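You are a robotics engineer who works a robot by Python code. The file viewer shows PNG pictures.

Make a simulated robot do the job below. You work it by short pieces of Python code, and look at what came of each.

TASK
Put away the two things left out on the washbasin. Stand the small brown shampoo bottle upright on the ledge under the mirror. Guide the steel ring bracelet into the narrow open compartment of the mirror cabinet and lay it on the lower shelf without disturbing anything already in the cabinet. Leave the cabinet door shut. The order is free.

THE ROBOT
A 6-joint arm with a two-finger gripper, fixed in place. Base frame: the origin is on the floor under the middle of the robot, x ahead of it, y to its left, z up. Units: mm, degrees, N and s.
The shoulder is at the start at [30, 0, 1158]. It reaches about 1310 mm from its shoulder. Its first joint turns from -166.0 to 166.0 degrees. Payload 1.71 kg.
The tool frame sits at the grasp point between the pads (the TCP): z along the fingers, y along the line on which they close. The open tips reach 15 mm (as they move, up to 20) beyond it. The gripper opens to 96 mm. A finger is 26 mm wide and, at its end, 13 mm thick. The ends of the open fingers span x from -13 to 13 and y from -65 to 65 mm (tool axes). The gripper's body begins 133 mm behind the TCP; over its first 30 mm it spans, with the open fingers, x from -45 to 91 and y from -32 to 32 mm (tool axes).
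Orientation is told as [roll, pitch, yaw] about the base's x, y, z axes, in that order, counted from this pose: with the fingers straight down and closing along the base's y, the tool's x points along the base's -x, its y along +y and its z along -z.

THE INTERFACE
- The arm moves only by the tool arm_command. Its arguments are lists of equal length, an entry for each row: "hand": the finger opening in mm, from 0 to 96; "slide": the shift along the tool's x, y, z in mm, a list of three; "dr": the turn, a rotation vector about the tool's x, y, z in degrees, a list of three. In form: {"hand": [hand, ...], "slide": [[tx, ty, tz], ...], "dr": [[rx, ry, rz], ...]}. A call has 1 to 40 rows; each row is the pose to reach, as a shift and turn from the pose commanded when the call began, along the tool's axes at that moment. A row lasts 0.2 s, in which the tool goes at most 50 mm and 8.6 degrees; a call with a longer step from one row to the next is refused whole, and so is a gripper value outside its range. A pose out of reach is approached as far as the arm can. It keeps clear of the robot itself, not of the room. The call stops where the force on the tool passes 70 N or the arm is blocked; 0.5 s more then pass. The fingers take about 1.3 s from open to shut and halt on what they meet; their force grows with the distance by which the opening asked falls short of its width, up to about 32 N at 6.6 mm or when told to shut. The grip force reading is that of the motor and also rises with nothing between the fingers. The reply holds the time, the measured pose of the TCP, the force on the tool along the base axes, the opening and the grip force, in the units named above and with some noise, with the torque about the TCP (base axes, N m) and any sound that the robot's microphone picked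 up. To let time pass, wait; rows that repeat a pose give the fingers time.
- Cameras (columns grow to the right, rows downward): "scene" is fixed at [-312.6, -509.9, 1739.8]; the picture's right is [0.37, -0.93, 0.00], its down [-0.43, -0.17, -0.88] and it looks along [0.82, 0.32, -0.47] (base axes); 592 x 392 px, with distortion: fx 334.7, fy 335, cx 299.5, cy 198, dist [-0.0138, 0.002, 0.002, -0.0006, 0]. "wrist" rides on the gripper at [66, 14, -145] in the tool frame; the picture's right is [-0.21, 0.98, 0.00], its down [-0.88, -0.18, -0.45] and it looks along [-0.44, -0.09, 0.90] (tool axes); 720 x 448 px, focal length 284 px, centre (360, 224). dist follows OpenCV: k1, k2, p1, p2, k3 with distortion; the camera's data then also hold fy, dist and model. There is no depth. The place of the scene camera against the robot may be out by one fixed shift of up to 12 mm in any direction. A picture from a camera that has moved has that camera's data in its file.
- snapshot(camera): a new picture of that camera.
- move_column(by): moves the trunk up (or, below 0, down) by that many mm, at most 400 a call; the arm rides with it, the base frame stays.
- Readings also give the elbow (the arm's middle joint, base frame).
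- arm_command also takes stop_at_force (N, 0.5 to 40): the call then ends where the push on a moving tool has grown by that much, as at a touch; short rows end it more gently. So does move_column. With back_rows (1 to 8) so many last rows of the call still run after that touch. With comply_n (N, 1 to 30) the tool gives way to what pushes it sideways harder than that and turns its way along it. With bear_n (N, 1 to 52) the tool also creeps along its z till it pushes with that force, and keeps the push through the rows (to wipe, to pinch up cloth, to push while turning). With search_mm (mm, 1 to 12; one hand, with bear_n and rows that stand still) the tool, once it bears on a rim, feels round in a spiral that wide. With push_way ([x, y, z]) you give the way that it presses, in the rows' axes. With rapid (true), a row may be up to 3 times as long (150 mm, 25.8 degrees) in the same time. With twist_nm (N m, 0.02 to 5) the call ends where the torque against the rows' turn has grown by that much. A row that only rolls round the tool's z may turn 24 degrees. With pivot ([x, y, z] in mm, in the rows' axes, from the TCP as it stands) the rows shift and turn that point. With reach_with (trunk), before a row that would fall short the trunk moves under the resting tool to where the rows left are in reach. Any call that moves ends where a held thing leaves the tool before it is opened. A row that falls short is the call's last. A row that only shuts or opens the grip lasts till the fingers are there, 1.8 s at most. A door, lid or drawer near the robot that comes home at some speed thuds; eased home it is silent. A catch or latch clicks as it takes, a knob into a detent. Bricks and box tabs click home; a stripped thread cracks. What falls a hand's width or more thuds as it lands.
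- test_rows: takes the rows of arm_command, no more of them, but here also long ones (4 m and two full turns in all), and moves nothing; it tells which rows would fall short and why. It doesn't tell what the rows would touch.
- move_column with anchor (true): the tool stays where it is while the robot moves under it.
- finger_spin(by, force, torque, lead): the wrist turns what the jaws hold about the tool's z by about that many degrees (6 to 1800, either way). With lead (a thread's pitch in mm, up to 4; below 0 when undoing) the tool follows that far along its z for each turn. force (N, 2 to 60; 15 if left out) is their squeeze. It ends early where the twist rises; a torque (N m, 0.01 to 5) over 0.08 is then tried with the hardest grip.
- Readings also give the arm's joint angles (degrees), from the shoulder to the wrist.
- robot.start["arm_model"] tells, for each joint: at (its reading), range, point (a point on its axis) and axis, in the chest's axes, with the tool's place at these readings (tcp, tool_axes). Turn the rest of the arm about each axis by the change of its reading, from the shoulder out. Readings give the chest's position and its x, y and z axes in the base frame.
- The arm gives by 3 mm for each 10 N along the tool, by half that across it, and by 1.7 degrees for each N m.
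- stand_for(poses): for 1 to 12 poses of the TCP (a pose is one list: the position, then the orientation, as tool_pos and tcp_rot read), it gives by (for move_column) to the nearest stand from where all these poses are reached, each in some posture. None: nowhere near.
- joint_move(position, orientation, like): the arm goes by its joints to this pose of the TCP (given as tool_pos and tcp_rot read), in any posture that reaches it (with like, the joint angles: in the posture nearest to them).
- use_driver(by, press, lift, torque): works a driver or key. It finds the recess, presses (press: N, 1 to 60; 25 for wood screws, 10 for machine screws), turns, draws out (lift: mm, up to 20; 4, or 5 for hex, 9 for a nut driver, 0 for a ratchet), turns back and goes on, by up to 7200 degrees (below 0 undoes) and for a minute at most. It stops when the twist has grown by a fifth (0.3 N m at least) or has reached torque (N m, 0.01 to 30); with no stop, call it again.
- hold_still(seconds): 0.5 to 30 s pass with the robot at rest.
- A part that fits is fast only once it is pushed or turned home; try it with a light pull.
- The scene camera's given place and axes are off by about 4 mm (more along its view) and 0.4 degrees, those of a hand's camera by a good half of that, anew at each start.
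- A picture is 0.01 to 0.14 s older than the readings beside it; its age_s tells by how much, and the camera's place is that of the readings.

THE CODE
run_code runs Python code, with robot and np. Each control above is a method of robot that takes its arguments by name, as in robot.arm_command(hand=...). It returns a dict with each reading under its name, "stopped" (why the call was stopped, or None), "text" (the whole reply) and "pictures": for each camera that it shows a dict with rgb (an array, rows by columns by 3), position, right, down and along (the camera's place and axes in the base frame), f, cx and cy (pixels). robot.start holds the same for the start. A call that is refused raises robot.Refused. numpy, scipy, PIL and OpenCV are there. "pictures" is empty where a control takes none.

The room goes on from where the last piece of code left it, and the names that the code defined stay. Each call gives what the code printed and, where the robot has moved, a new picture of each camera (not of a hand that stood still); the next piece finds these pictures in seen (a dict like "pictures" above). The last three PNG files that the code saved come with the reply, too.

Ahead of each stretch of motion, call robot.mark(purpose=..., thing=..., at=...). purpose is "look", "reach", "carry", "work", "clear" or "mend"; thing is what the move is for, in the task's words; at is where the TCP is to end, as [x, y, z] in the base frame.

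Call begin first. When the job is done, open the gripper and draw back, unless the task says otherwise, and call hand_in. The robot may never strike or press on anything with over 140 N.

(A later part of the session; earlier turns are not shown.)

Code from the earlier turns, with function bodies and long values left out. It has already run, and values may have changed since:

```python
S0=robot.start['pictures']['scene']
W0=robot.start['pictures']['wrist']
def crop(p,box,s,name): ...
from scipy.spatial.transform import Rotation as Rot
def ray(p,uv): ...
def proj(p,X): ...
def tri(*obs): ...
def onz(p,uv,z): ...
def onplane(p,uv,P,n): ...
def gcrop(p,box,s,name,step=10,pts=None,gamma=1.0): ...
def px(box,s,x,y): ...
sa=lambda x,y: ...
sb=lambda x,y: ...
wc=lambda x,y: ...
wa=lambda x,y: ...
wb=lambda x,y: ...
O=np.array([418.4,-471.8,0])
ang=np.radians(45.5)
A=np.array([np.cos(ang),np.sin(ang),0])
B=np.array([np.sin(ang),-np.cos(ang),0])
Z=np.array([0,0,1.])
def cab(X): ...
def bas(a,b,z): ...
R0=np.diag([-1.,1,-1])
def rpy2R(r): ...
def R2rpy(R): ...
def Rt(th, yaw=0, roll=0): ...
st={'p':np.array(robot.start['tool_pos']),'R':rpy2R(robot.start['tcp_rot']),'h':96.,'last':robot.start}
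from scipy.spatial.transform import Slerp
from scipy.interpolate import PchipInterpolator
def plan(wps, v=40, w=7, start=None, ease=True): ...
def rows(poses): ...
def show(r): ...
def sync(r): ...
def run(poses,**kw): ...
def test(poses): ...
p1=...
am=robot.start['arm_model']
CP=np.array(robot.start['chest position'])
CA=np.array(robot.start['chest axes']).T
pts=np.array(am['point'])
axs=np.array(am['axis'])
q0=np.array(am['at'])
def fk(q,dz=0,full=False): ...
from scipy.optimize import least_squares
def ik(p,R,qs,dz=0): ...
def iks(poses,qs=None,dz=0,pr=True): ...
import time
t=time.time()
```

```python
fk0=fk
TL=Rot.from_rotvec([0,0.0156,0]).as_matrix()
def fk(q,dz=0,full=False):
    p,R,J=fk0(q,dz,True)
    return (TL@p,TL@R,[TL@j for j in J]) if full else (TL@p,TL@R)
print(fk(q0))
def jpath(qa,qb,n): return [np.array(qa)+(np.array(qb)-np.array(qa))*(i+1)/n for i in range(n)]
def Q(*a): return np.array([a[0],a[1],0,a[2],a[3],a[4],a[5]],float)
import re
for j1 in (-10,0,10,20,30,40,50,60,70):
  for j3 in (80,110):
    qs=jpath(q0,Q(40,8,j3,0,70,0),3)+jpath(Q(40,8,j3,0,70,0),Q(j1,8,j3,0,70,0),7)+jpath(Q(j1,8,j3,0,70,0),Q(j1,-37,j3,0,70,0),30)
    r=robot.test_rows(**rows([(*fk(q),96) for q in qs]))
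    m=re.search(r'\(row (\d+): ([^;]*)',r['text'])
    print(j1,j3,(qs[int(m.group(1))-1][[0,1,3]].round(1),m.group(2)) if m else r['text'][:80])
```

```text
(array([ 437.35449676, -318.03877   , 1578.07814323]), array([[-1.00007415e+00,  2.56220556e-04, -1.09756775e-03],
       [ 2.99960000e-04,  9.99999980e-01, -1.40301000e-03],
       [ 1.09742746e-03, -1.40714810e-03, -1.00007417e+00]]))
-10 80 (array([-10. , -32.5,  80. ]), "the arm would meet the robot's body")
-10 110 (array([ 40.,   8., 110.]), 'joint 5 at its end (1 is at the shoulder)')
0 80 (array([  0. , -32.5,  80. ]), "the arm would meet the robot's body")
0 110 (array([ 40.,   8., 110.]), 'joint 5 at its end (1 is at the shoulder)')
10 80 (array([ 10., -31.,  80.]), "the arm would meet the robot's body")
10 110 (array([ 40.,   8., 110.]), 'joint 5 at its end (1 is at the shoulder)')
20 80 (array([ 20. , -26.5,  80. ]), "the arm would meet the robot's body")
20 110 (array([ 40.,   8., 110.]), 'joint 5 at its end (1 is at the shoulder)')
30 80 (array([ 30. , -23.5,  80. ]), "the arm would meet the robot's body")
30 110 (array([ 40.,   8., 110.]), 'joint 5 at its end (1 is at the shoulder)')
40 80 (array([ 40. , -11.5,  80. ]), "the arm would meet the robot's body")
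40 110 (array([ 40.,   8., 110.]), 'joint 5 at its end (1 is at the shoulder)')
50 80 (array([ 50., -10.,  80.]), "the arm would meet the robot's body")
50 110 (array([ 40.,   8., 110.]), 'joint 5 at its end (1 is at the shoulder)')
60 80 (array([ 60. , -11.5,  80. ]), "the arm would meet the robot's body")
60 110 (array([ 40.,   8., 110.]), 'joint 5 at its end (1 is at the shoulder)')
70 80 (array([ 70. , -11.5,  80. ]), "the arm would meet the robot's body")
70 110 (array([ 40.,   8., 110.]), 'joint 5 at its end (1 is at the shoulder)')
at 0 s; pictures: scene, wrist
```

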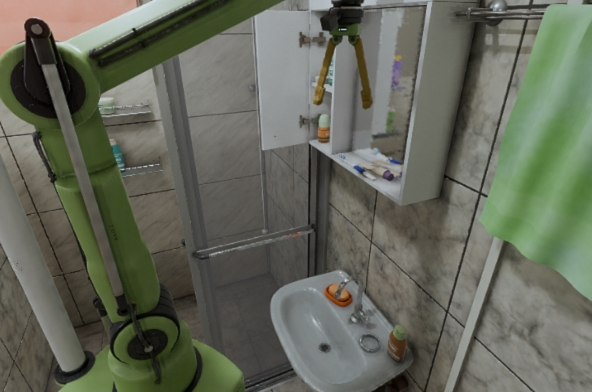

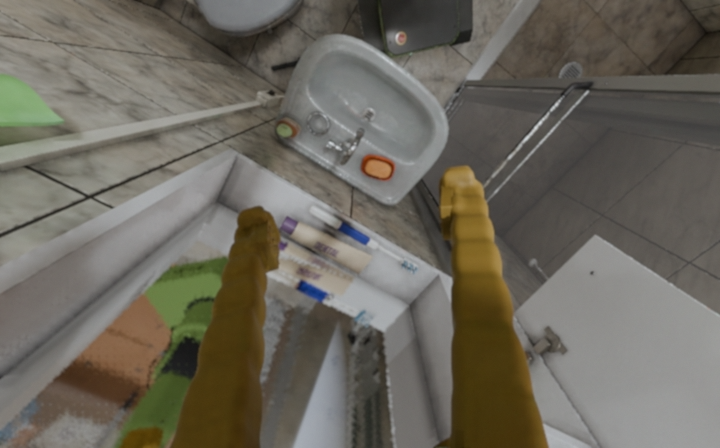

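```python
def fk(q,dz=0,full=False):
    def M(i):
        ax=axs[i]/np.linalg.norm(axs[i]);R=Rot.from_rotvec(ax*np.radians(q[i]-q0[i])).as_matrix()
        m=np.eye(4);m[:3,:3]=R;m[:3,3]=pts[i]-R@pts[i];return m
    h=lambda T,p:T[:3,:3]@p+T[:3,3]
    T1=M(0);T2=M(1);T3=T2@M(3);sh=np.eye(4);sh[:3,3]=h(T3,pts[4])-pts[4]
    T4=T1@sh;T=T4@M(4)@M(5)@M(6)
    w=lambda p:TL@(CP+CA@p+Z*dz)
    p=w(h(T,np.array(am['tcp'])));R=Rot.from_matrix(TL@CA@T[:3,:3]@np.array(am['tool_axes']).T).as_matrix()
    return (p,R,[w(h(T1,pts[1])),w(h(T1@T2,pts[3])),w(h(T4,pts[4])),w(h(T4,pts[5]))]) if full else (p,R)
for j1 in (0,10,20,30,35,40,50,60):
  out=[]
  for j3 in (70,95,120,135):
    qs=jpath(q0,Q(40,8,j3,0,60,0),3)+jpath(Q(40,8,j3,0,60,0),Q(j1,8,j3,0,60,0),7)+jpath(Q(j1,8,j3,0,60,0),Q(j1,-37,j3,0,60,0),30)
    r=robot.test_rows(**rows([(*fk(q),96) for q in qs]))
    m=re.search(r'\(row (\d+): ([^;]*)',r['text'])
    out.append((qs[int(m.group(1))-1][[0,1,3]].round(1).tolist(),m.group(2)[-14:]) if m else r['text'][:20])
  print(j1,out)
_=iks(p1[:6])
```

```text
0 [([0.0, -26.5, 70.0], "e robot's body"), 'every row is in reac', 'every row is in reac', 'every row is in reac']
10 [([10.0, -26.5, 70.0], "e robot's body"), 'every row is in reac', 'every row is in reac', 'every row is in reac']
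20 [([20.0, -20.5, 70.0], "e robot's body"), 'every row is in reac', 'every row is in reac', 'every row is in reac']
30 [([30.0, -19.0, 70.0], "e robot's body"), 'every row is in reac', 'every row is in reac', 'every row is in reac']
35 [([35.0, -14.5, 70.0], "e robot's body"), ([35.0, -37.0, 95.0], "e robot's body"), 'every row is in reac', 'every row is in reac']
40 [([40.0, -10.0, 70.0], "e robot's body"), ([40.0, -26.5, 95.0], "e robot's body"), 'every row is in reac', 'every row is in reac']
50 [([50.0, -8.5, 70.0], "e robot's body"), ([50.0, -13.0, 95.0], "e robot's body"), 'every row is in reac', 'every row is in reac']
60 [([60.0, -10.0, 70.0], "e robot's body"), ([60.0, -13.0, 95.0], "e robot's body"), ([60.0, -16.0, 120.0], "e robot's body"), ([60.0, -16.0, 135.0], "e robot's body")]
1 [ 122.   -96.5 1570.9] [ 40.  -5.  69.   1.  88. -38.]
2 [ 121.1 -100.1 1557.1] [ 41.  -7.  73.   2.  85. -34.]
3 [ 118.6 -103.7 1537.8] [ 41. -10.  79.   2.  81. -29.]
4 [ 115.  -106.3 1516.4] [ 42. -13.  84.   3.  77. -24.]
5 [ 110.4 -108.  1493.2] [ 43. -16.  90.   3.  73. -19.]
6 [ 105.1 -109.2 1468.3] [ 43. -19.  96.   3.  69. -14.]
at 0 s; pictures: scene, wrist
```

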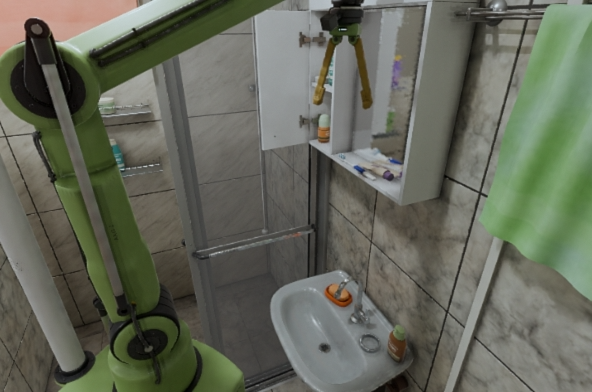

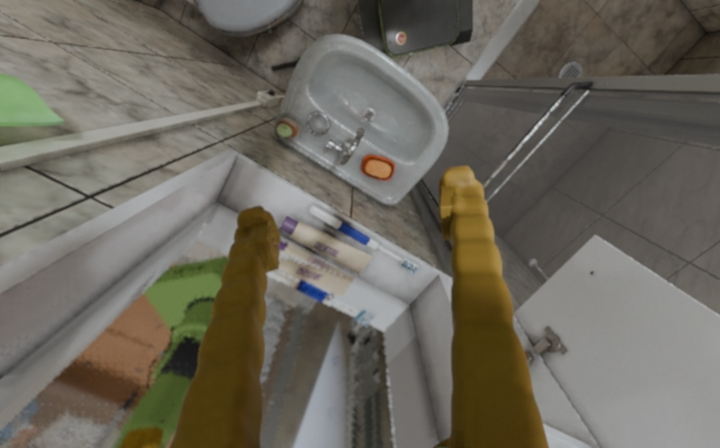

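```python
print('floor pts',[cab(onz(S0,uv,0)) for uv in [(75,328),(215,287),(270,272),(245,385),(292,370),(40,380)]])
PS=lambda a,b,z,th,yaw=0: list(bas(a,b,z))+list(R2rpy(Rt(th,yaw)))
for th in (35,40,45,50):
    print(th,robot.stand_for(poses=[PS(-25,53,927,th),PS(38,5,836,th),PS(268,44,1490,th),PS(380,45,1380,th)])['text'].split('\n')[0])
for n,(a,b,z) in dict(bottle=(-25,53,927),ring=(38,5,836),ledgeL=(268,44,1475),comp=(380,45,1380),compout=(380,-60,1420),ledgeout=(268,-60,1490),mid=(150,-60,1200)).items():
    for th in (35,45,55):
        print(n,th,ik(bas(a,b,z),Rt(th),q0,-220)[[0,1,3,4,5,6]].round(0))
```

```text
floor pts [array([ 1429.3, -1203. ,    -0. ]), array([1441.2, -299.6,   -0. ]), array([1434.3,  129.6,    0. ]), array([ 614.2, -304.6,    0. ]), array([592.2, -37.4,   0. ]), array([ 1098.7, -1333. ,     0. ])]
35 by: -200.0
40 by: -200.0
45 by: -200.0
50 by: -200.0
bottle 35 [ 58.   7. 130.  19.  37. -23.]
bottle 45 [ 57.   6. 125.  13.  46. -18.]
bottle 55 [ 56.   7. 120.   9.  55. -14.]
ring 35 [ 51.  16. 140.   9.  35. -11.]
ring 45 [ 50.  12. 136.   6.  45.  -8.]
ring 55 [ 50.  11. 131.   4.  55.  -7.]
ledgeL 35 [ 21.  -6.  68. -30.  41.  38.]
ledgeL 45 [ 22.  -1.  59. -21.  48.  30.]
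ledgeL 55 [ 24.   4.  49. -14.  57.  25.]
comp 35 [ 10.  -3.  78. -40.  47.  51.]
comp 45 [ 11.   0.  70. -29.  53.  43.]
comp 55 [ 13.   5.  61. -20.  60.  37.]
compout 35 [  2. -11.  80. -45.  52.  59.]
compout 45 [  4.  -8.  72. -33.  57.  51.]
compout 55 [  7.  -3.  64. -23.  62.  44.]
ledgeout 35 [ 15. -15.  73. -36.  44.  46.]
ledgeout 45 [ 17. -11.  65. -25.  51.  37.]
ledgeout 55 [ 19.  -6.  57. -17.  58.  31.]
mid 35 [ 33. -27. 118. -16.  36.  21.]
mid 45 [ 34. -24. 112. -10.  45.  16.]
mid 55 [ 34. -20. 106.  -7.  55.  12.]
at 0 s; pictures: scene, wrist
```

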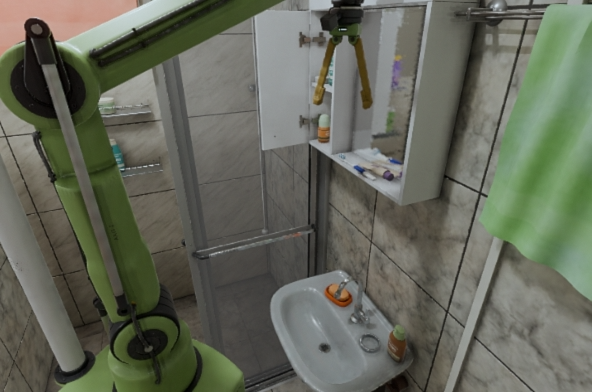

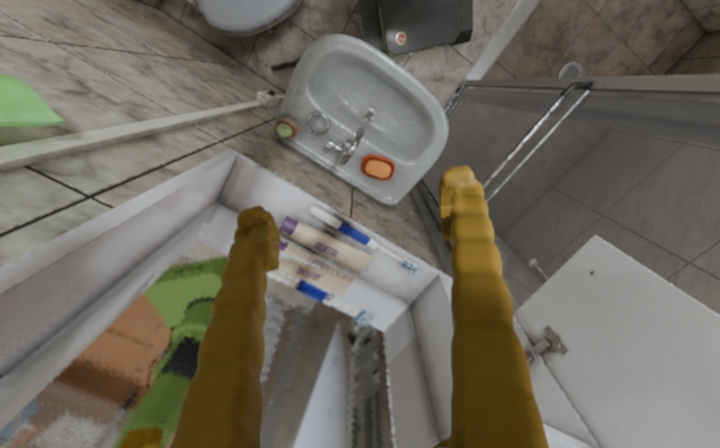

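```python
robot.mark(purpose='reach',thing='small brown shampoo bottle',at=bas(-25,53,927).round(0).tolist())
r=robot.move_column(by=-200);print(r['text']);sync(r);st['last']=r;show(r)
```

```text
t: 3.0
tool_pos: [436.6, -316.9, 1377.5]
tcp_rot: [-0.1, 0.1, 0.0]
ft_force: [-0.4, -0.2, 0.4]
moment: [-0.01, 0.03, -0.01]
gripper_width: 96.1
gripper_force: 0.1
joint angles: [39.6, -3.4, 0.0, 67.4, 0.4, 89.3, -39.6]
elbow: [7.7, 17.4, 1459.0]
trunk travel left (down, up): [-125.0, 265.0]
chest position: [13.9, 0.0, 961.3]
chest axes: [[0.9999, 0.0, -0.0156], [0.0, 1.0, 0.0], [0.0156, 0.0, 0.9999]]
t 3.0 stopped None cab [ 123.2  -95.6 1377.5] th 89.9 yaw 44.5 ytilt -0.1 F(a,b,z) [-0.4 -0.1  0.4] M [-0.01, 0.03, -0.01] w 96.1 gf 0.1 q [39.6, -3.4, 0.0, 67.4, 0.4, 89.3, -39.6]
at 3 s; pictures: scene, wrist
```

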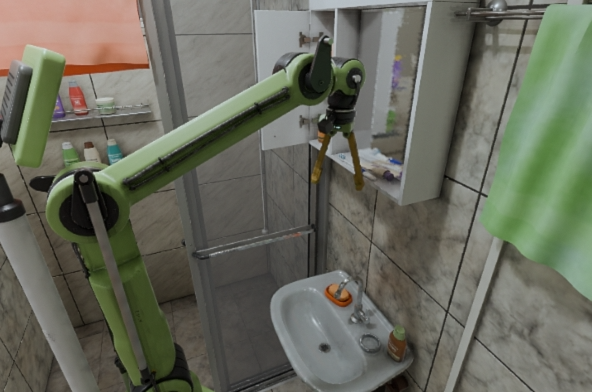

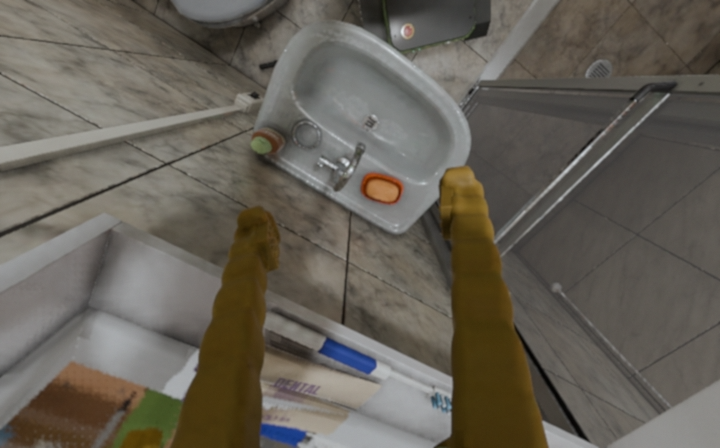

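```python
S1=seen['scene'];W1=seen['wrist'];DZ=-196.5
print(fk(np.array(st['last']['joint angles']),DZ)[0])
gcrop(W1,(40,190,340,448),4,'a.png')
gcrop(W1,(300,300,600,448),4,'b.png')
gcrop(W1,(235,100,365,200),9,'c.png')
```

```text
[ 437.45176066 -317.00825318 1378.16064479]
at 3 s; pictures: a.png, b.png, c.png
```

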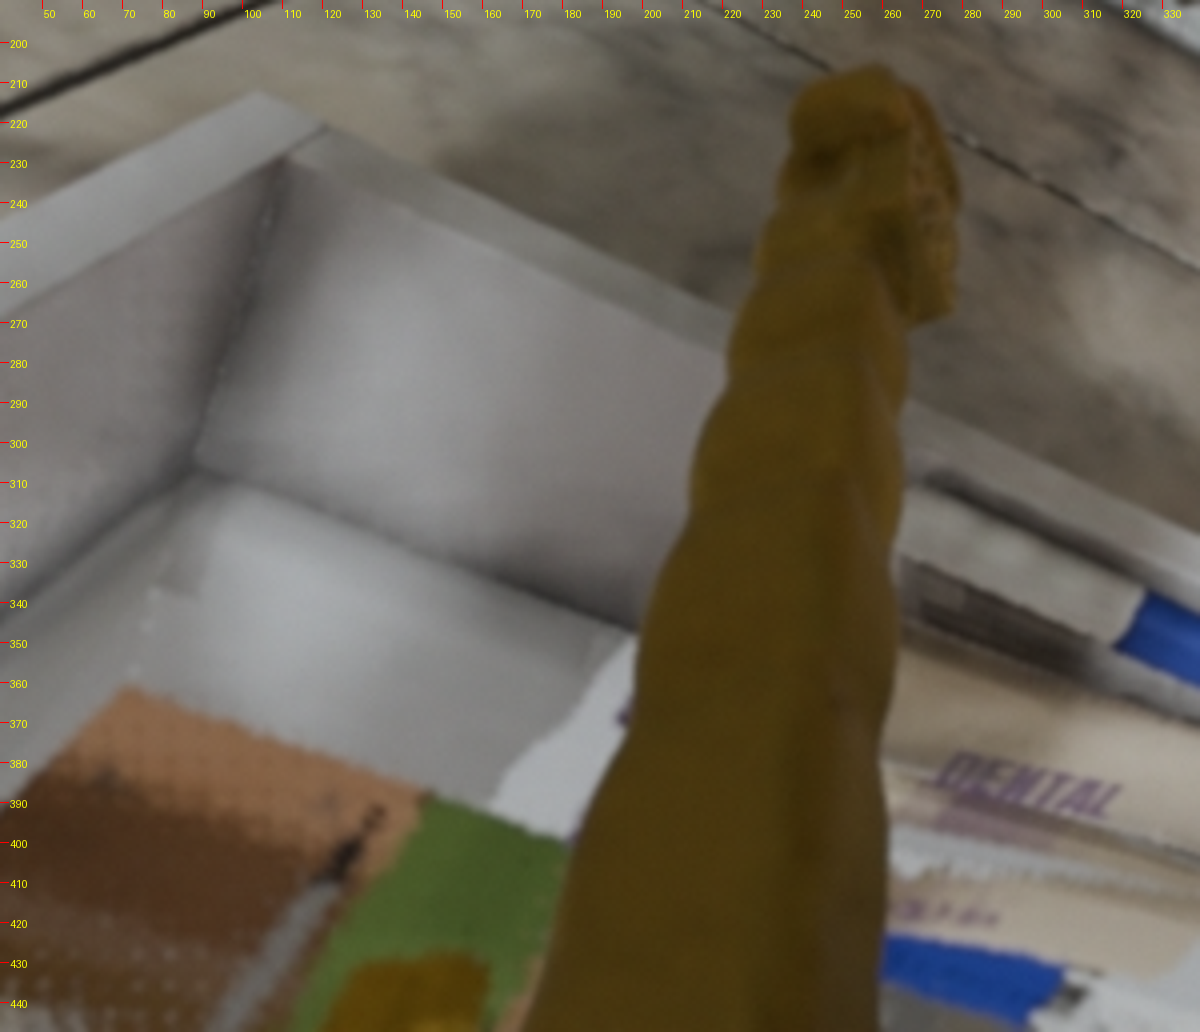

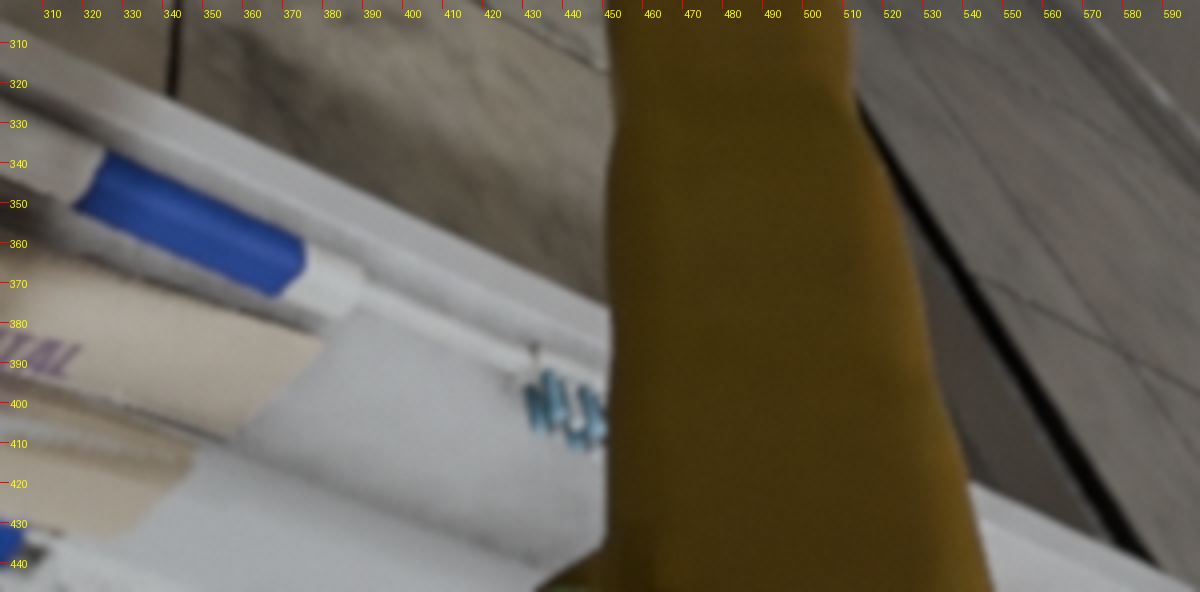

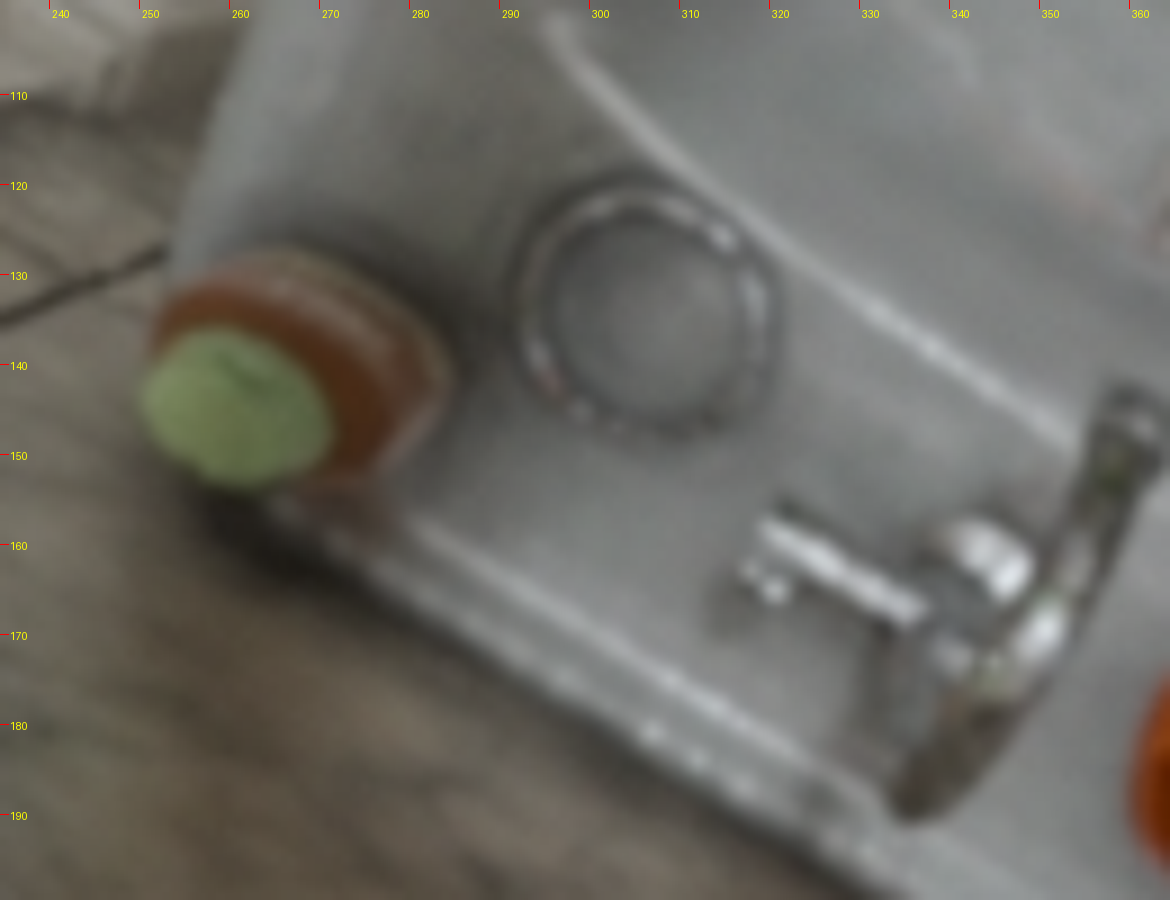

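```python
w1a=lambda x,y:(W1,px((40,190),4,x,y));w1b=lambda x,y:(W1,px((300,300),4,x,y));w1c=lambda x,y:(W1,px((235,100),9,x,y))
for n,o in [('back right',[w1a(192,465),wa(150,287)]),('front right',[w1a(285,160),wa(232,103),sa(808,1003)]),('outer corner',[w1a(258,90),wa(203,73),sa(805,1028)]),
  ('tube end f',[w1b(325,340),wa(768,510)]),('tube end b',[w1b(235,440),wa(718,574)]),('blue1',[w1b(108,150),wa(652,368)]),('blue2',[w1b(278,297),wa(745,460)]),('blue3',[w1b(75,207),wa(636,397)]),
  ('ring',[w1c(645,305),wc(392,516),sb(658,528)]),('cap',[w1c(228,412),wc(220,554),sb(840,445)])]:
    X,e=tri(*o);print(n,cab(X),e)
print([cab(onz(*w1a(*q),1373)) for q in [(285,160),(725,358),(192,465),(630,620)]],[cab(onz(*w1b(*q),1373)) for q in [(0,72),(605,345),(235,442),(540,570),(1100,575),(975,515)]])
p2=plan([(bas(125,-85,1230),Rt(72,25),88),(bas(70,-55,1080),Rt(55,8),78),(bas(-22,-12,985),Rt(45),70)])
_=iks(p2,dz=DZ);test(p2)
```

```text
back right [   1.6   70.7 1367.4] [0.5, 0.5]
front right [-2.0000e-01  2.3000e+00  1.3653e+03] [2.1, 3.5, 5.5]
outer corner [ -10.4   -2.5 1359.4] [2.4, 0.7, 2.3]
tube end f [ 227.5   34.1 1363.8] [0.8, 0.8]
tube end b [ 224.7   65.  1370.3] [0.4, 0.4]
blue1 [ 159.3    6.1 1366.9] [0.1, 0.1]
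blue2 [ 204.6   16.6 1373.3] [0.1, 0.1]
blue3 [ 158.9   16.  1373.1] [0.4, 0.4]
ring [ 37.8   4.5 833.8] [0.9, 0.6, 1.4]
cap [-24.   53.6 937.4] [2.7, 1.8, 4.5]
[array([   5.3,   -7.9, 1373. ]), array([  72.9,   -8.4, 1373. ]), array([   4.3,   62.4, 1373. ]), array([  79.5,   58.6, 1373. ])] [array([ 131.1,   -6.3, 1373. ]), array([ 268.8,   -6.7, 1373. ]), array([ 223. ,   61.5, 1373. ]), array([ 310.1,   64.6, 1373. ]), array([ 422.6,   -5.3, 1373. ]), array([ 378.7,   -6.2, 1373. ])]
1 [ 123.7  -95.3 1362.7] [ 40.  -5.  71.   1.  88. -38.]
2 [ 124.4  -94.  1333.4] [ 41.  -7.  77.   3.  85. -35.]
3 [ 124.8  -91.5 1297.1] [ 42. -10.  84.   5.  81. -32.]
4 [ 125.   -88.2 1261.2] [ 43. -13.  91.   7.  77. -28.]
5 [ 124.9  -84.5 1225.8] [ 43. -15.  98.   8.  72. -24.]
6 [ 119.6  -79.6 1190. ] [ 44. -16. 104.   8.  68. -21.]
7 [ 107.7  -73.2 1154.1] [ 45. -17. 110.   8.  64. -19.]
8 [  91.7  -65.6 1119.5] [ 47. -17. 116.   9.  60. -17.]
9 [  74.4  -57.2 1087.6] [ 49. -17. 121.   9.  56. -16.]
10 [  56.1  -48.1 1058.9] [ 51. -15. 124.  10.  53. -16.]
11 [  33.4  -37.3 1032.2] [ 53. -12. 127.  11.  51. -17.]
12 [   7.1  -25.2 1007.5] [ 56.  -9. 129.  13.  49. -18.]
13 [-13.  -16.1 991.5] [ 58.  -6. 130.  14.  47. -19.]
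14 [-22. -12. 985.] [ 59.  -5. 131.  15.  46. -20.]
14 would fall short: row 4, 5, 6, 7, 8, 9, 10, 11, 12, 13, 14 (row 4: the arm would meet the robot's body; short by 12.0 mm and 2.0 degrees; another posture of the arm reaches the last pose; with reach_with the robot looks for a place from which the rows are in reach)
at 3 s; pictures: scene, wrist
```

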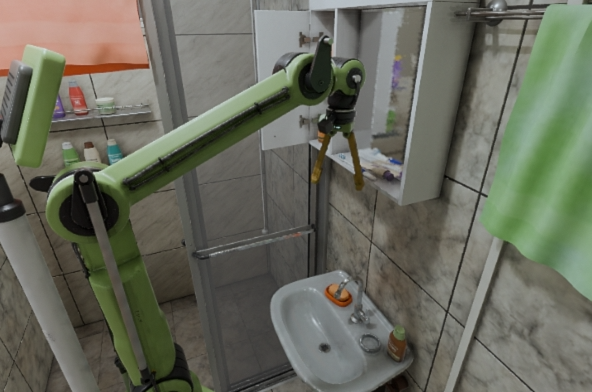

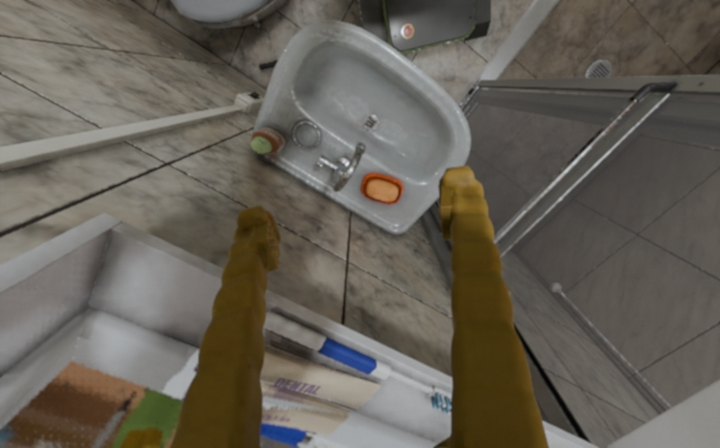

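```python
def tp(l,p=None,R=None): return (st['p'] if p is None else p)+np.array(l,float)@(st['R'] if R is None else R).T
gcrop(S1,(270,25,390,205),6,'a.png',pts=tp([[0,0,0],[0,65,15],[0,-65,15],[0,0,-133],[0,45,-180],[0,-45,-180],[0,0,-252],[0,55,-252],[0,-55,-252],[0,0,-310],[91,14,-145]]),gamma=.7)
def toolpts(w):
    P=[]
    for s in (1,-1):
        for t in np.linspace(0,1,15):
            z=15-140*t;yi=(w/2)*(1-t)+8*t;yo=yi+17
            for x in(-13,13):
                P+=[(x,s*yi,z),(x,s*yo,z)]
    for z in(-133,-148,-163):
        for x in(-45,-20,0,20,45):
            for y in(-34,34):P.append((x,y,z))
        for x in (65,91):
            for y in(-10,38):P.append((x,y,z))
    for z in(-170,-190,-210):
        for t in np.arange(0,6.28,.5):P.append((48*np.cos(t),48*np.sin(t),z))
    for t in np.arange(0,6.28,.5):
        for e in(-.7,0,.7,1.3):P.append((62*np.cos(t)*np.cos(e),62*np.sin(t)*np.cos(e),-252-62*np.sin(e)))
    return np.array(P)
BOX={'bottom':(-12,492,-1,120,1355,1367),'rside':(-12,1,-1,120,1355,1800),'mirror':(0,323,70,120,1355,1800),'divider':(322,335,-1,120,1355,1800),'lside':(480,492,-1,120,1355,1800),
 'shelf':(335,480,2,120,1553,1567),'top':(-12,492,-1,120,1767,1800),'door':(478,497,-175,0,1358,1772),'wall':(-900,900,117,200,0,2500),'tap':(128,160,-72,60,830,1005),'knob':(85,130,10,60,830,885),
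 'shower':(580,620,-600,120,0,2000)}
def clear(poses,extra=None,skip=(),pr=True):
    res={}
    for i,(p,R,h) in enumerate(poses):
        L=toolpts(h)
        if extra is not None:L=np.r_[L,extra]
        X=p+L@R.T-O;C=np.c_[X@A,X@B,X[:,2]]
        for n,b in BOX.items():
            if n in skip: continue
            lo=np.array(b[0::2]);hi=np.array(b[1::2]);d=np.linalg.norm(np.maximum(0,np.maximum(lo-C,C-hi)),axis=1)
            k=d.argmin()
            if n not in res or d[k]<res[n][0]:res[n]=(round(float(d[k]),1),i+1,L[k].round(0).tolist())
    if pr: print({k:v for k,v in res.items() if v[0]<60})
    return res
p2=plan([(bas(125,-62,1240),Rt(82,28),88),(bas(85,-20,1090),Rt(68,10),78),(bas(-22,0,990),Rt(48),70)])
_=iks(p2,dz=DZ);test(p2);_=clear(p2)
```

```text
1 [ 123.7  -92.2 1362.9] [ 40.  -4.  70.   1.  89. -38.]
2 [ 124.4  -85.4 1333.9] [ 40.  -5.  75.   2.  87. -35.]
3 [ 124.9  -76.7 1298. ] [ 41.  -6.  80.   3.  85. -31.]
4 [ 125.   -67.8 1262.4] [ 41.  -7.  86.   4.  83. -28.]
5 [ 124.6  -58.6 1227.1] [ 42.  -7.  91.   4.  81. -24.]
6 [ 119.7  -48.3 1191. ] [ 42.  -8.  96.   4.  78. -21.]
7 [ 110.5  -37.6 1155. ] [ 43.  -8. 101.   5.  74. -18.]
8 [  98.4  -27.8 1120.8] [ 45.  -8. 106.   5.  71. -15.]
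9 [  84.9  -20.  1089.8] [ 46.  -7. 110.   5.  68. -12.]
10 [  67.   -13.7 1061.8] [ 48.  -7. 115.   6.  63. -12.]
11 [  42.1   -8.1 1035.7] [ 51.  -7. 120.   7.  58. -13.]
12 [  11.9   -3.4 1011.7] [ 54.  -6. 124.   9.  53. -15.]
13 [-1.160e+01 -9.000e-01  9.962e+02] [ 57.  -4. 126.  12.  50. -17.]
14 [-22.  -0. 990.] [ 58.  -3. 127.  13.  49. -18.]
14 every row is in reach
{'bottom': (21.8, 5, [-45.0, -34.0, -133.0]), 'tap': (34.2, 11, [13.0, 54.0, 15.0])}
at 3 s; pictures: scene, wrist, a.png
```

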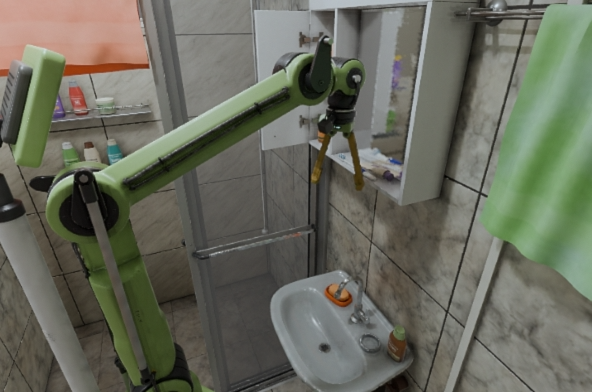

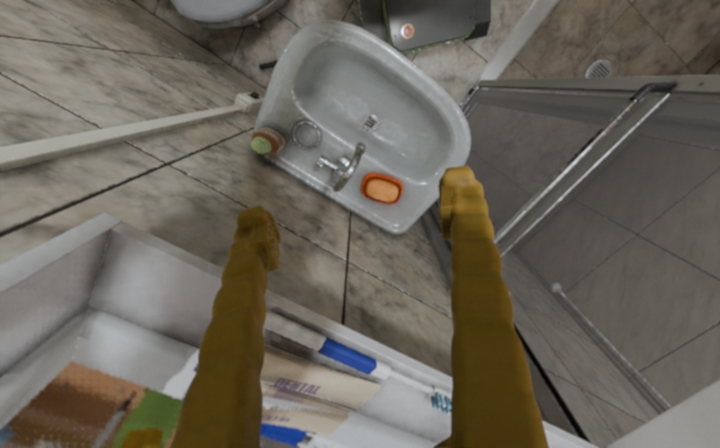

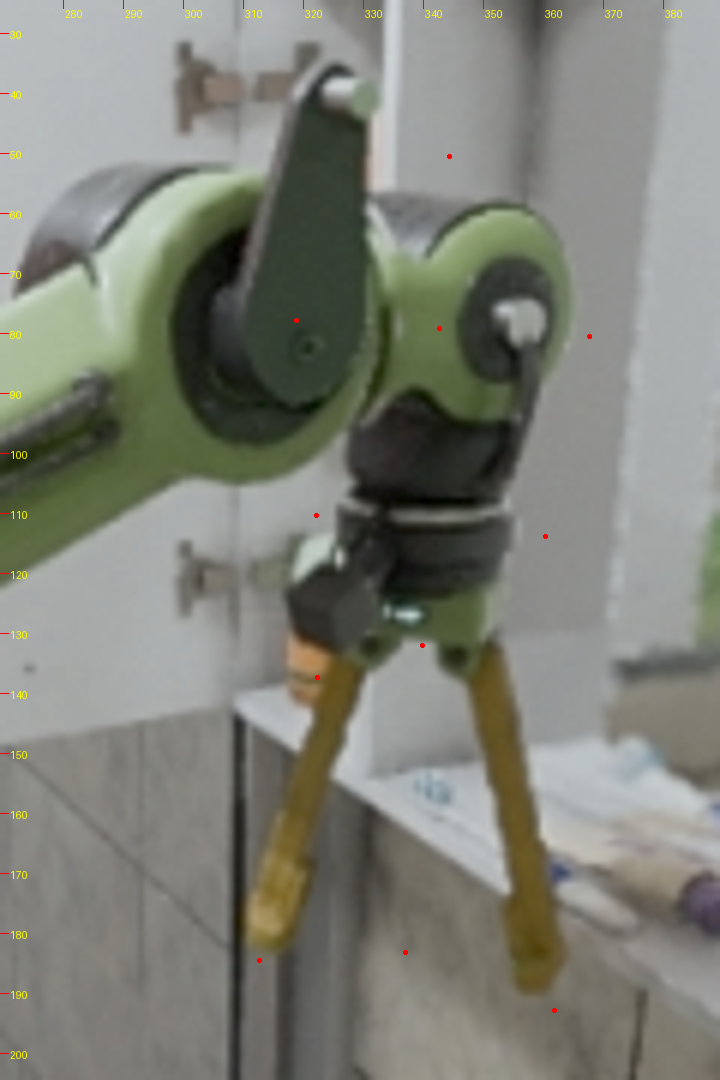

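```python
p2=plan([(bas(120,-68,1240),Rt(80,26),88),(bas(68,-18,1095),Rt(68,9),78),(bas(-22,0,990),Rt(47),70)])
_=clear(p2)
t=robot.test_rows(**rows(p2))['text'];print(t)
if t.startswith('every'):
    r=run(p2)
```

```text
{'bottom': (32.5, 5, [-45.0, -34.0, -133.0]), 'tap': (46.7, 11, [13.0, 54.0, 15.0])}
every row is in reach
t 6.9 stopped None cab [-2.090e+01  6.000e-01  9.895e+02] th 47.0 yaw -0.2 ytilt 0.1 F(a,b,z) [-0.3 -0.6  0.3] M [0.0, -0.02, -0.01] w 70.3 gf 0.0 q [57.5, -3.4, 0.0, 127.5, 12.5, 47.9, -17.3]
at 7 s; pictures: scene, wrist
```

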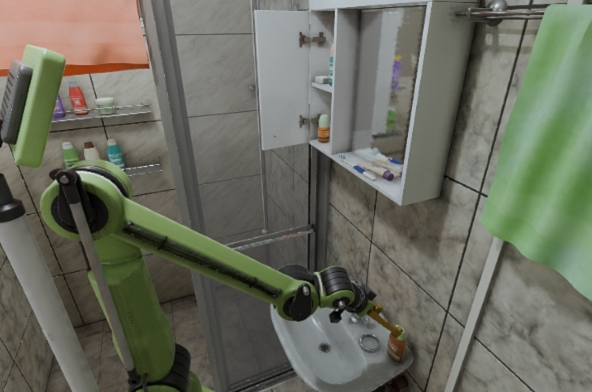

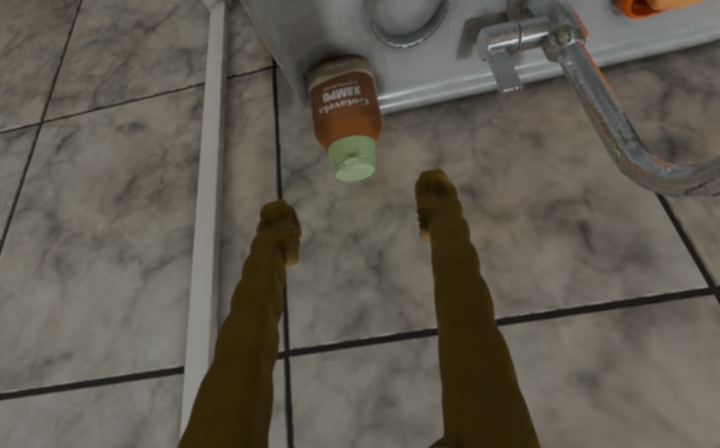

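```python
S2=seen['scene'];W2=seen['wrist']
gcrop(W2,(285,40,405,195),7,'a.png',gamma=.8)
gcrop(W2,(350,0,540,110),6,'b.png',gamma=.8)
gcrop(S2,(245,0,365,165),7,'c.png',gamma=.8)
```

```text
at 7 s; pictures: a.png, b.png, c.png
```

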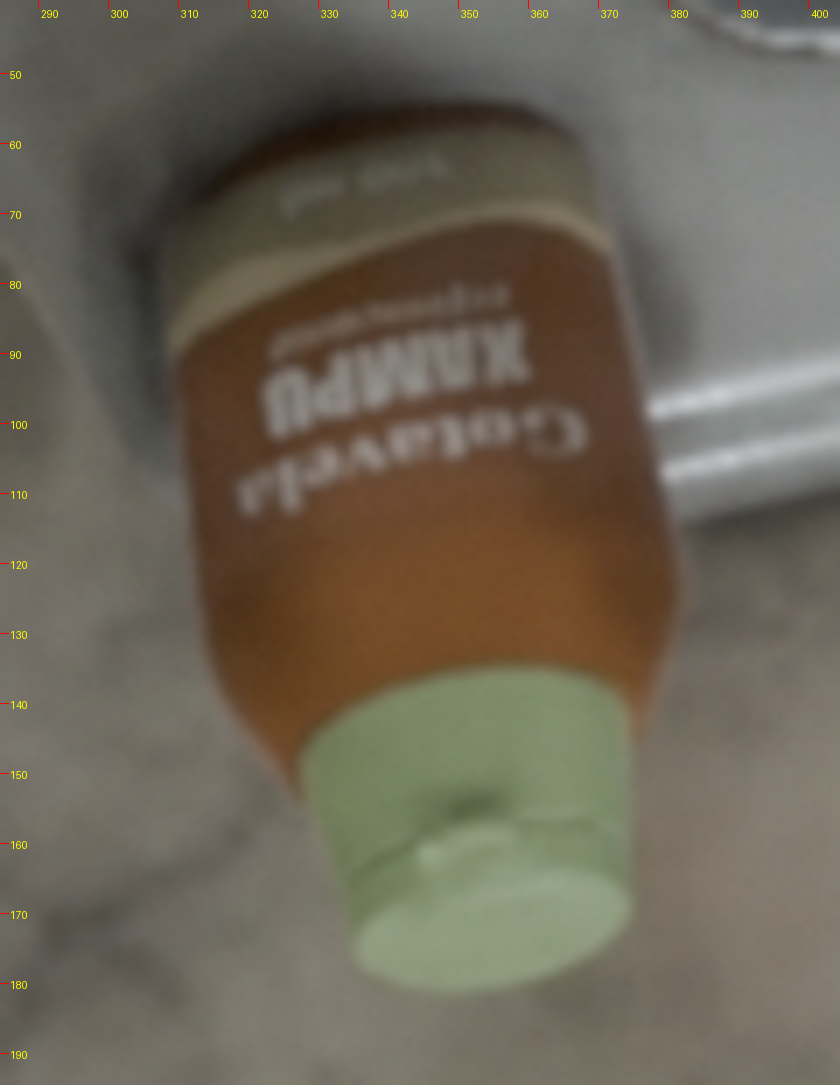

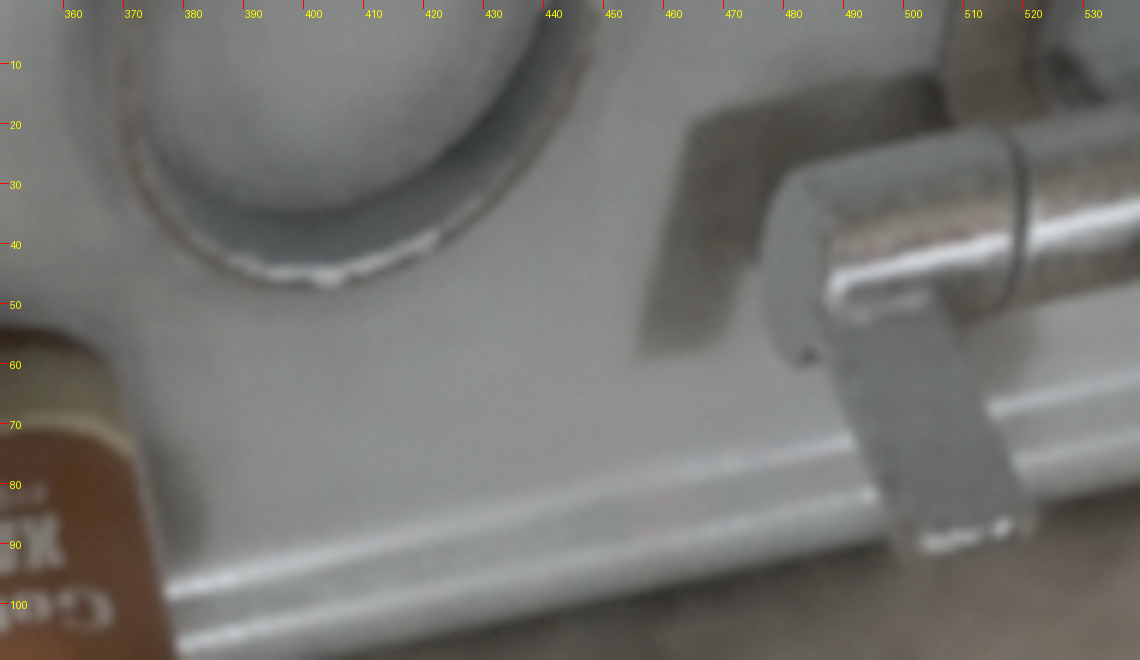

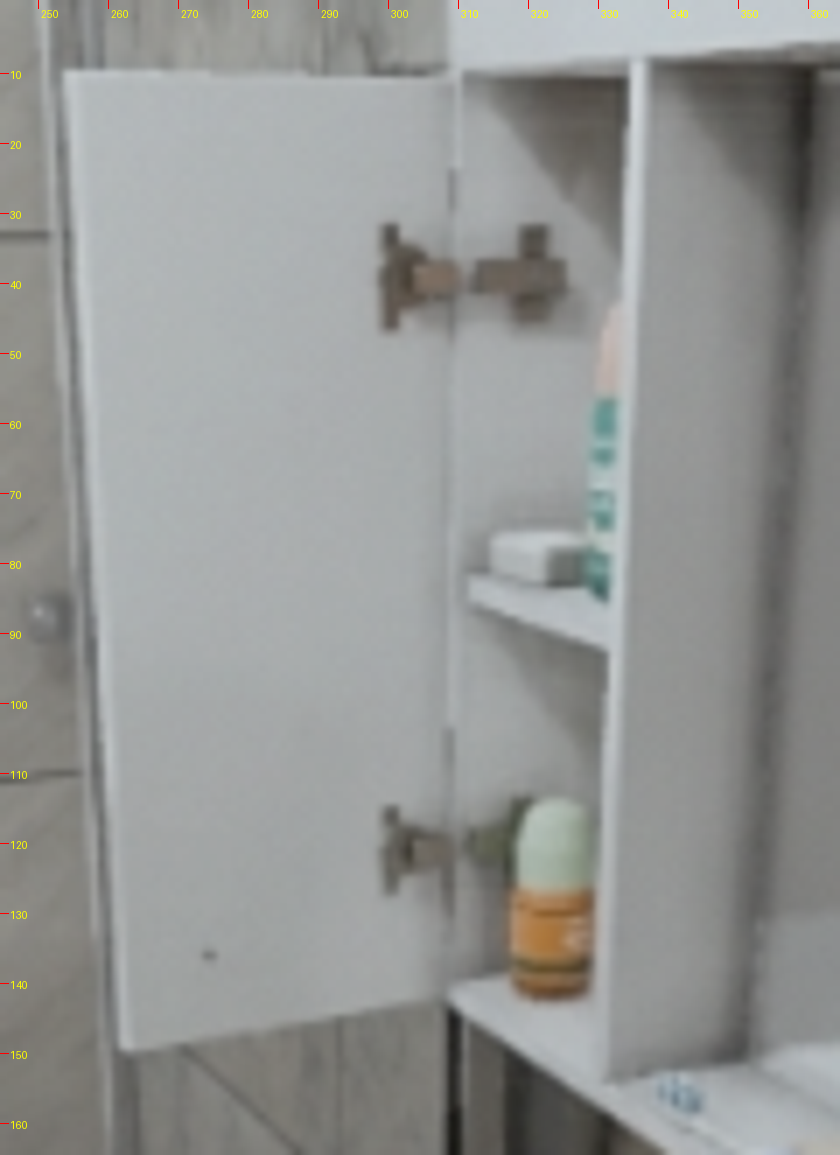

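```python
w2a=lambda x,y:(W2,px((285,40),7,x,y));w2b=lambda x,y:(W2,px((350,0),6,x,y))
X,e=tri(w2a(493,932),w1c(222,418),wc(218,556));print('cap top',cab(X),e)
X,e=tri(w2a(468,808),w1c(245,372));print('notch',cab(X),e)
c=cab(tri(w2a(493,932),w1c(222,418),wc(218,556))[0])
for q in [(355,955),(632,905),(475,880),(505,988),(302,775),(630,715),(205,640),(682,590),(165,250),(598,180)]:
    print(q,cab(onplane(*w2a(*q),bas(*c),B)))
for q in [(355,955),(632,905),(480,880),(505,988)]: print('top',cab(onz(*w2a(*q),c[2])))
for zz in (826,830,834): print('base',[cab(onz(*w2a(*q),zz)) for q in [(165,230),(260,135),(380,103),(500,100),(580,135)]])
```

```text
cap top [-25.3  56.7 925.9] [0.3, 0.4, 0.5]
notch [-26.1  48.5 914.2] [1.2, 1.2]
(355, 955) [-41.7  56.7 925.1]
(632, 905) [ -8.4  56.7 926.1]
(475, 880) [-26.2  56.7 918.3]
(505, 988) [-24.6  56.7 933.5]
(302, 775) [-45.4  56.7 898.4]
(630, 715) [ -4.4  56.7 900. ]
(205, 640) [-55.9  56.7 874.8]
(682, 590) [  4.8  56.7 883.5]
(165, 250) [-55.9  56.7 806.7]
(598, 180) [  5.2  56.7 813.3]
top [-41.4  55.3 925.9]
top [ -8.4  57.  925.9]
top [-24.5  45.2 925.9]
top [-25.8  70.  925.9]
base [array([-51. ,  37.7, 826. ]), array([-35.6,  28.1, 826. ]), array([-20.3,  27.8, 826. ]), array([ -5.9,  31.3, 826. ]), array([  3.1,  38.7, 826. ])]
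base [array([-50.2,  34.4, 830. ]), array([-35.1,  25. , 830. ]), array([-20.1,  24.7, 830. ]), array([ -5.9,  28.2, 830. ]), array([  3. ,  35.4, 830. ])]
base [array([-49.4,  31.1, 834. ]), array([-34.5,  21.8, 834. ]), array([-19.8,  21.6, 834. ]), array([ -5.9,  25. , 834. ]), array([  2.8,  32.1, 834. ])]
at 7 s; pictures: none, as the robot has not moved
```

```python
G=bas(-25.3,56.7,915);RG=Rt(47,-2)
robot.mark(purpose='reach',thing='small brown shampoo bottle',at=G.round(0).tolist())
p=plan([(G,RG,58)],v=25)
p+=[(G,RG,28)]
test(p);r=run(p)
```

```text
7 every row is in reach
t 9.6 stopped None cab [-26.   56.8 920.3] th 46.8 yaw -1.9 ytilt 0.1 F(a,b,z) [ 3.1 -0.5 13.9] M [0.1, -0.07, 0.02] w 40.0 gf 32.0 q [55.9, 9.8, 0.0, 138.5, 9.5, 47.1, -12.9]
at 10 s; pictures: scene, wrist
```

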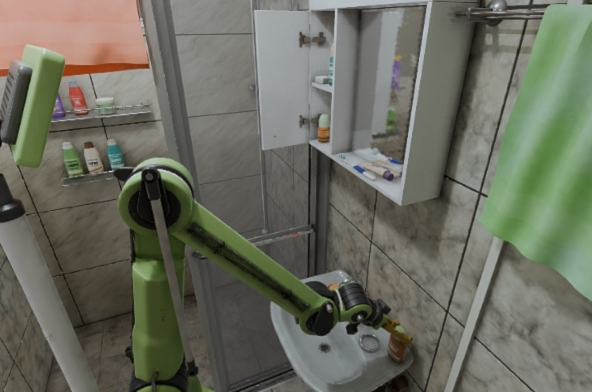

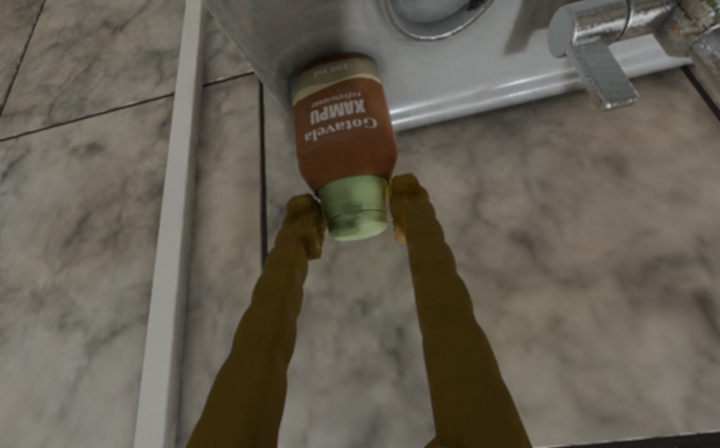

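```python
S3=seen['scene'];W3=seen['wrist']
gcrop(W3,(270,40,440,280),5,'a.png',gamma=.7,pts=[st['p']]+[bas(-25.3,56.7,926),bas(-45.4,56.7,899),bas(-4.4,56.7,899),bas(-25.3,38,815)])
gcrop(S3,(340,290,430,375),10,'b.png',gamma=.7)
print(st['last']['text'])
```

```text
t: 9.6
tool_pos: [440.7, -530.1, 920.3]
tcp_rot: [0.1, -43.2, -46.5]
ft_force: [1.8, 2.6, 13.9]
moment: [0.1, -0.07, 0.02]
gripper_width: 40.0
gripper_force: 32.0
joint angles: [55.9, 9.8, 0.0, 138.5, 9.5, 47.1, -12.9]
elbow: [78.3, -67.9, 1454.0]
joints allow a turn about the tool's z of: [180.0, -160.0]
trunk travel left (down, up): [-125.0, 265.0]
chest position: [13.7, 0.4, 961.4]
chest axes: [[0.9999, 0.0, -0.0153], [0.0, 1.0, -0.0005], [0.0153, 0.0005, 0.9999]]
at 10 s; pictures: a.png, b.png
```

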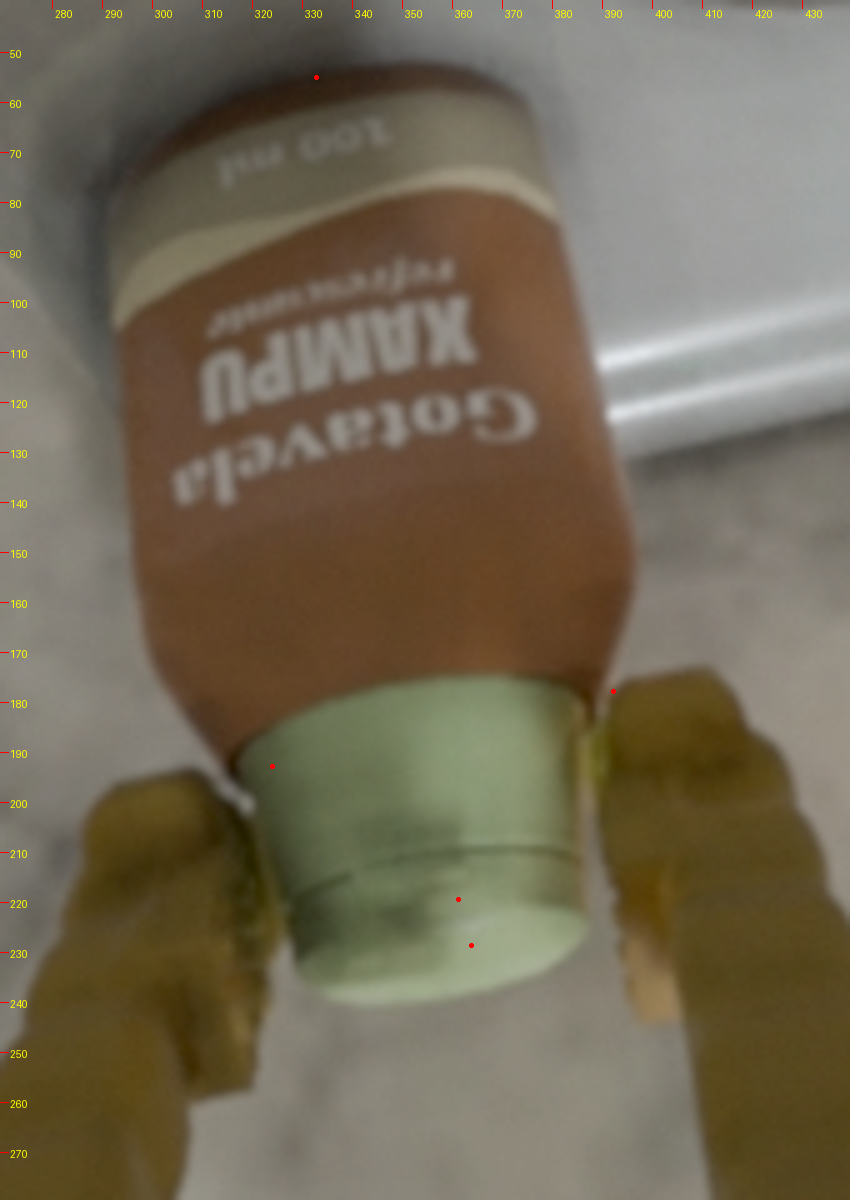

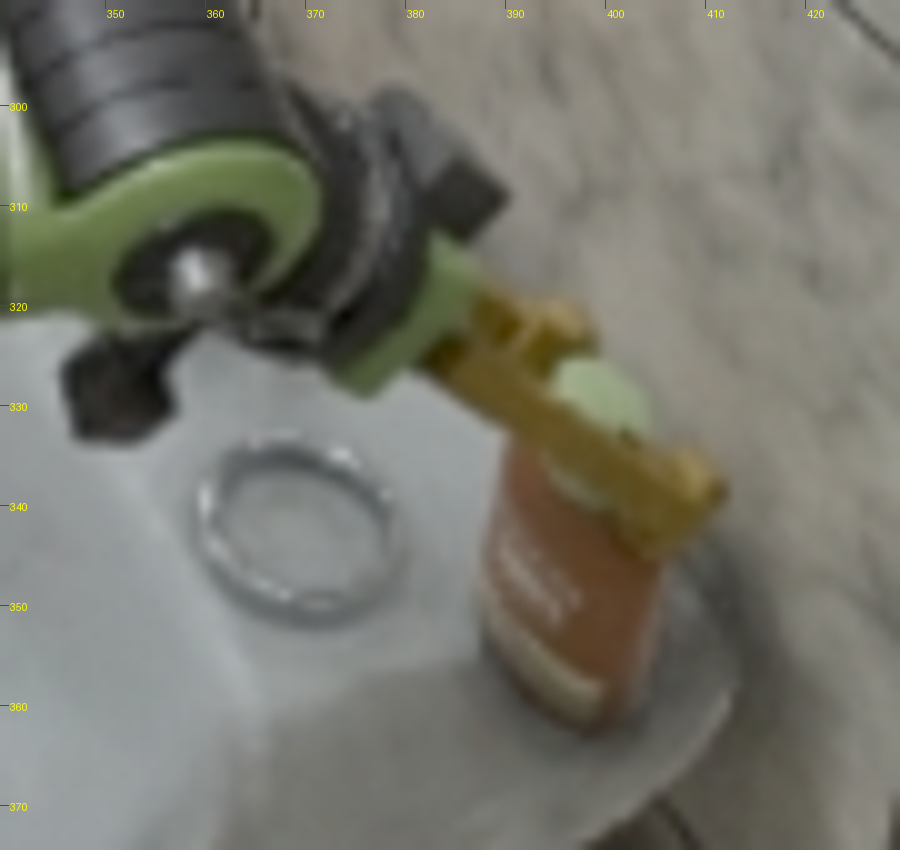

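```python
st['p']=G.copy();st['R']=RG.copy()   # commanded pose (the hand is held 5 mm above it)
robot.mark(purpose='carry',thing='small brown shampoo bottle',at=bas(272,44,1472).round(0).tolist())
p=[(G+Z*dz-B*db,RG,28) for dz,db in [(3,0),(7,0),(12,0),(18,1),(24,3),(28,4)]]
r=run(p)
```

```text
t 11.1 stopped None cab [-25.1  52.4 943.3] th 47.1 yaw -2.1 ytilt -0.1 F(a,b,z) [ 1.  -0.1 -1.3] M [0.0, -0.03, 0.04] w 40.0 gf 32.5 q [55.9, 6.7, 0.0, 134.7, 9.4, 47.2, -12.9]
at 11 s; pictures: scene, wrist
```

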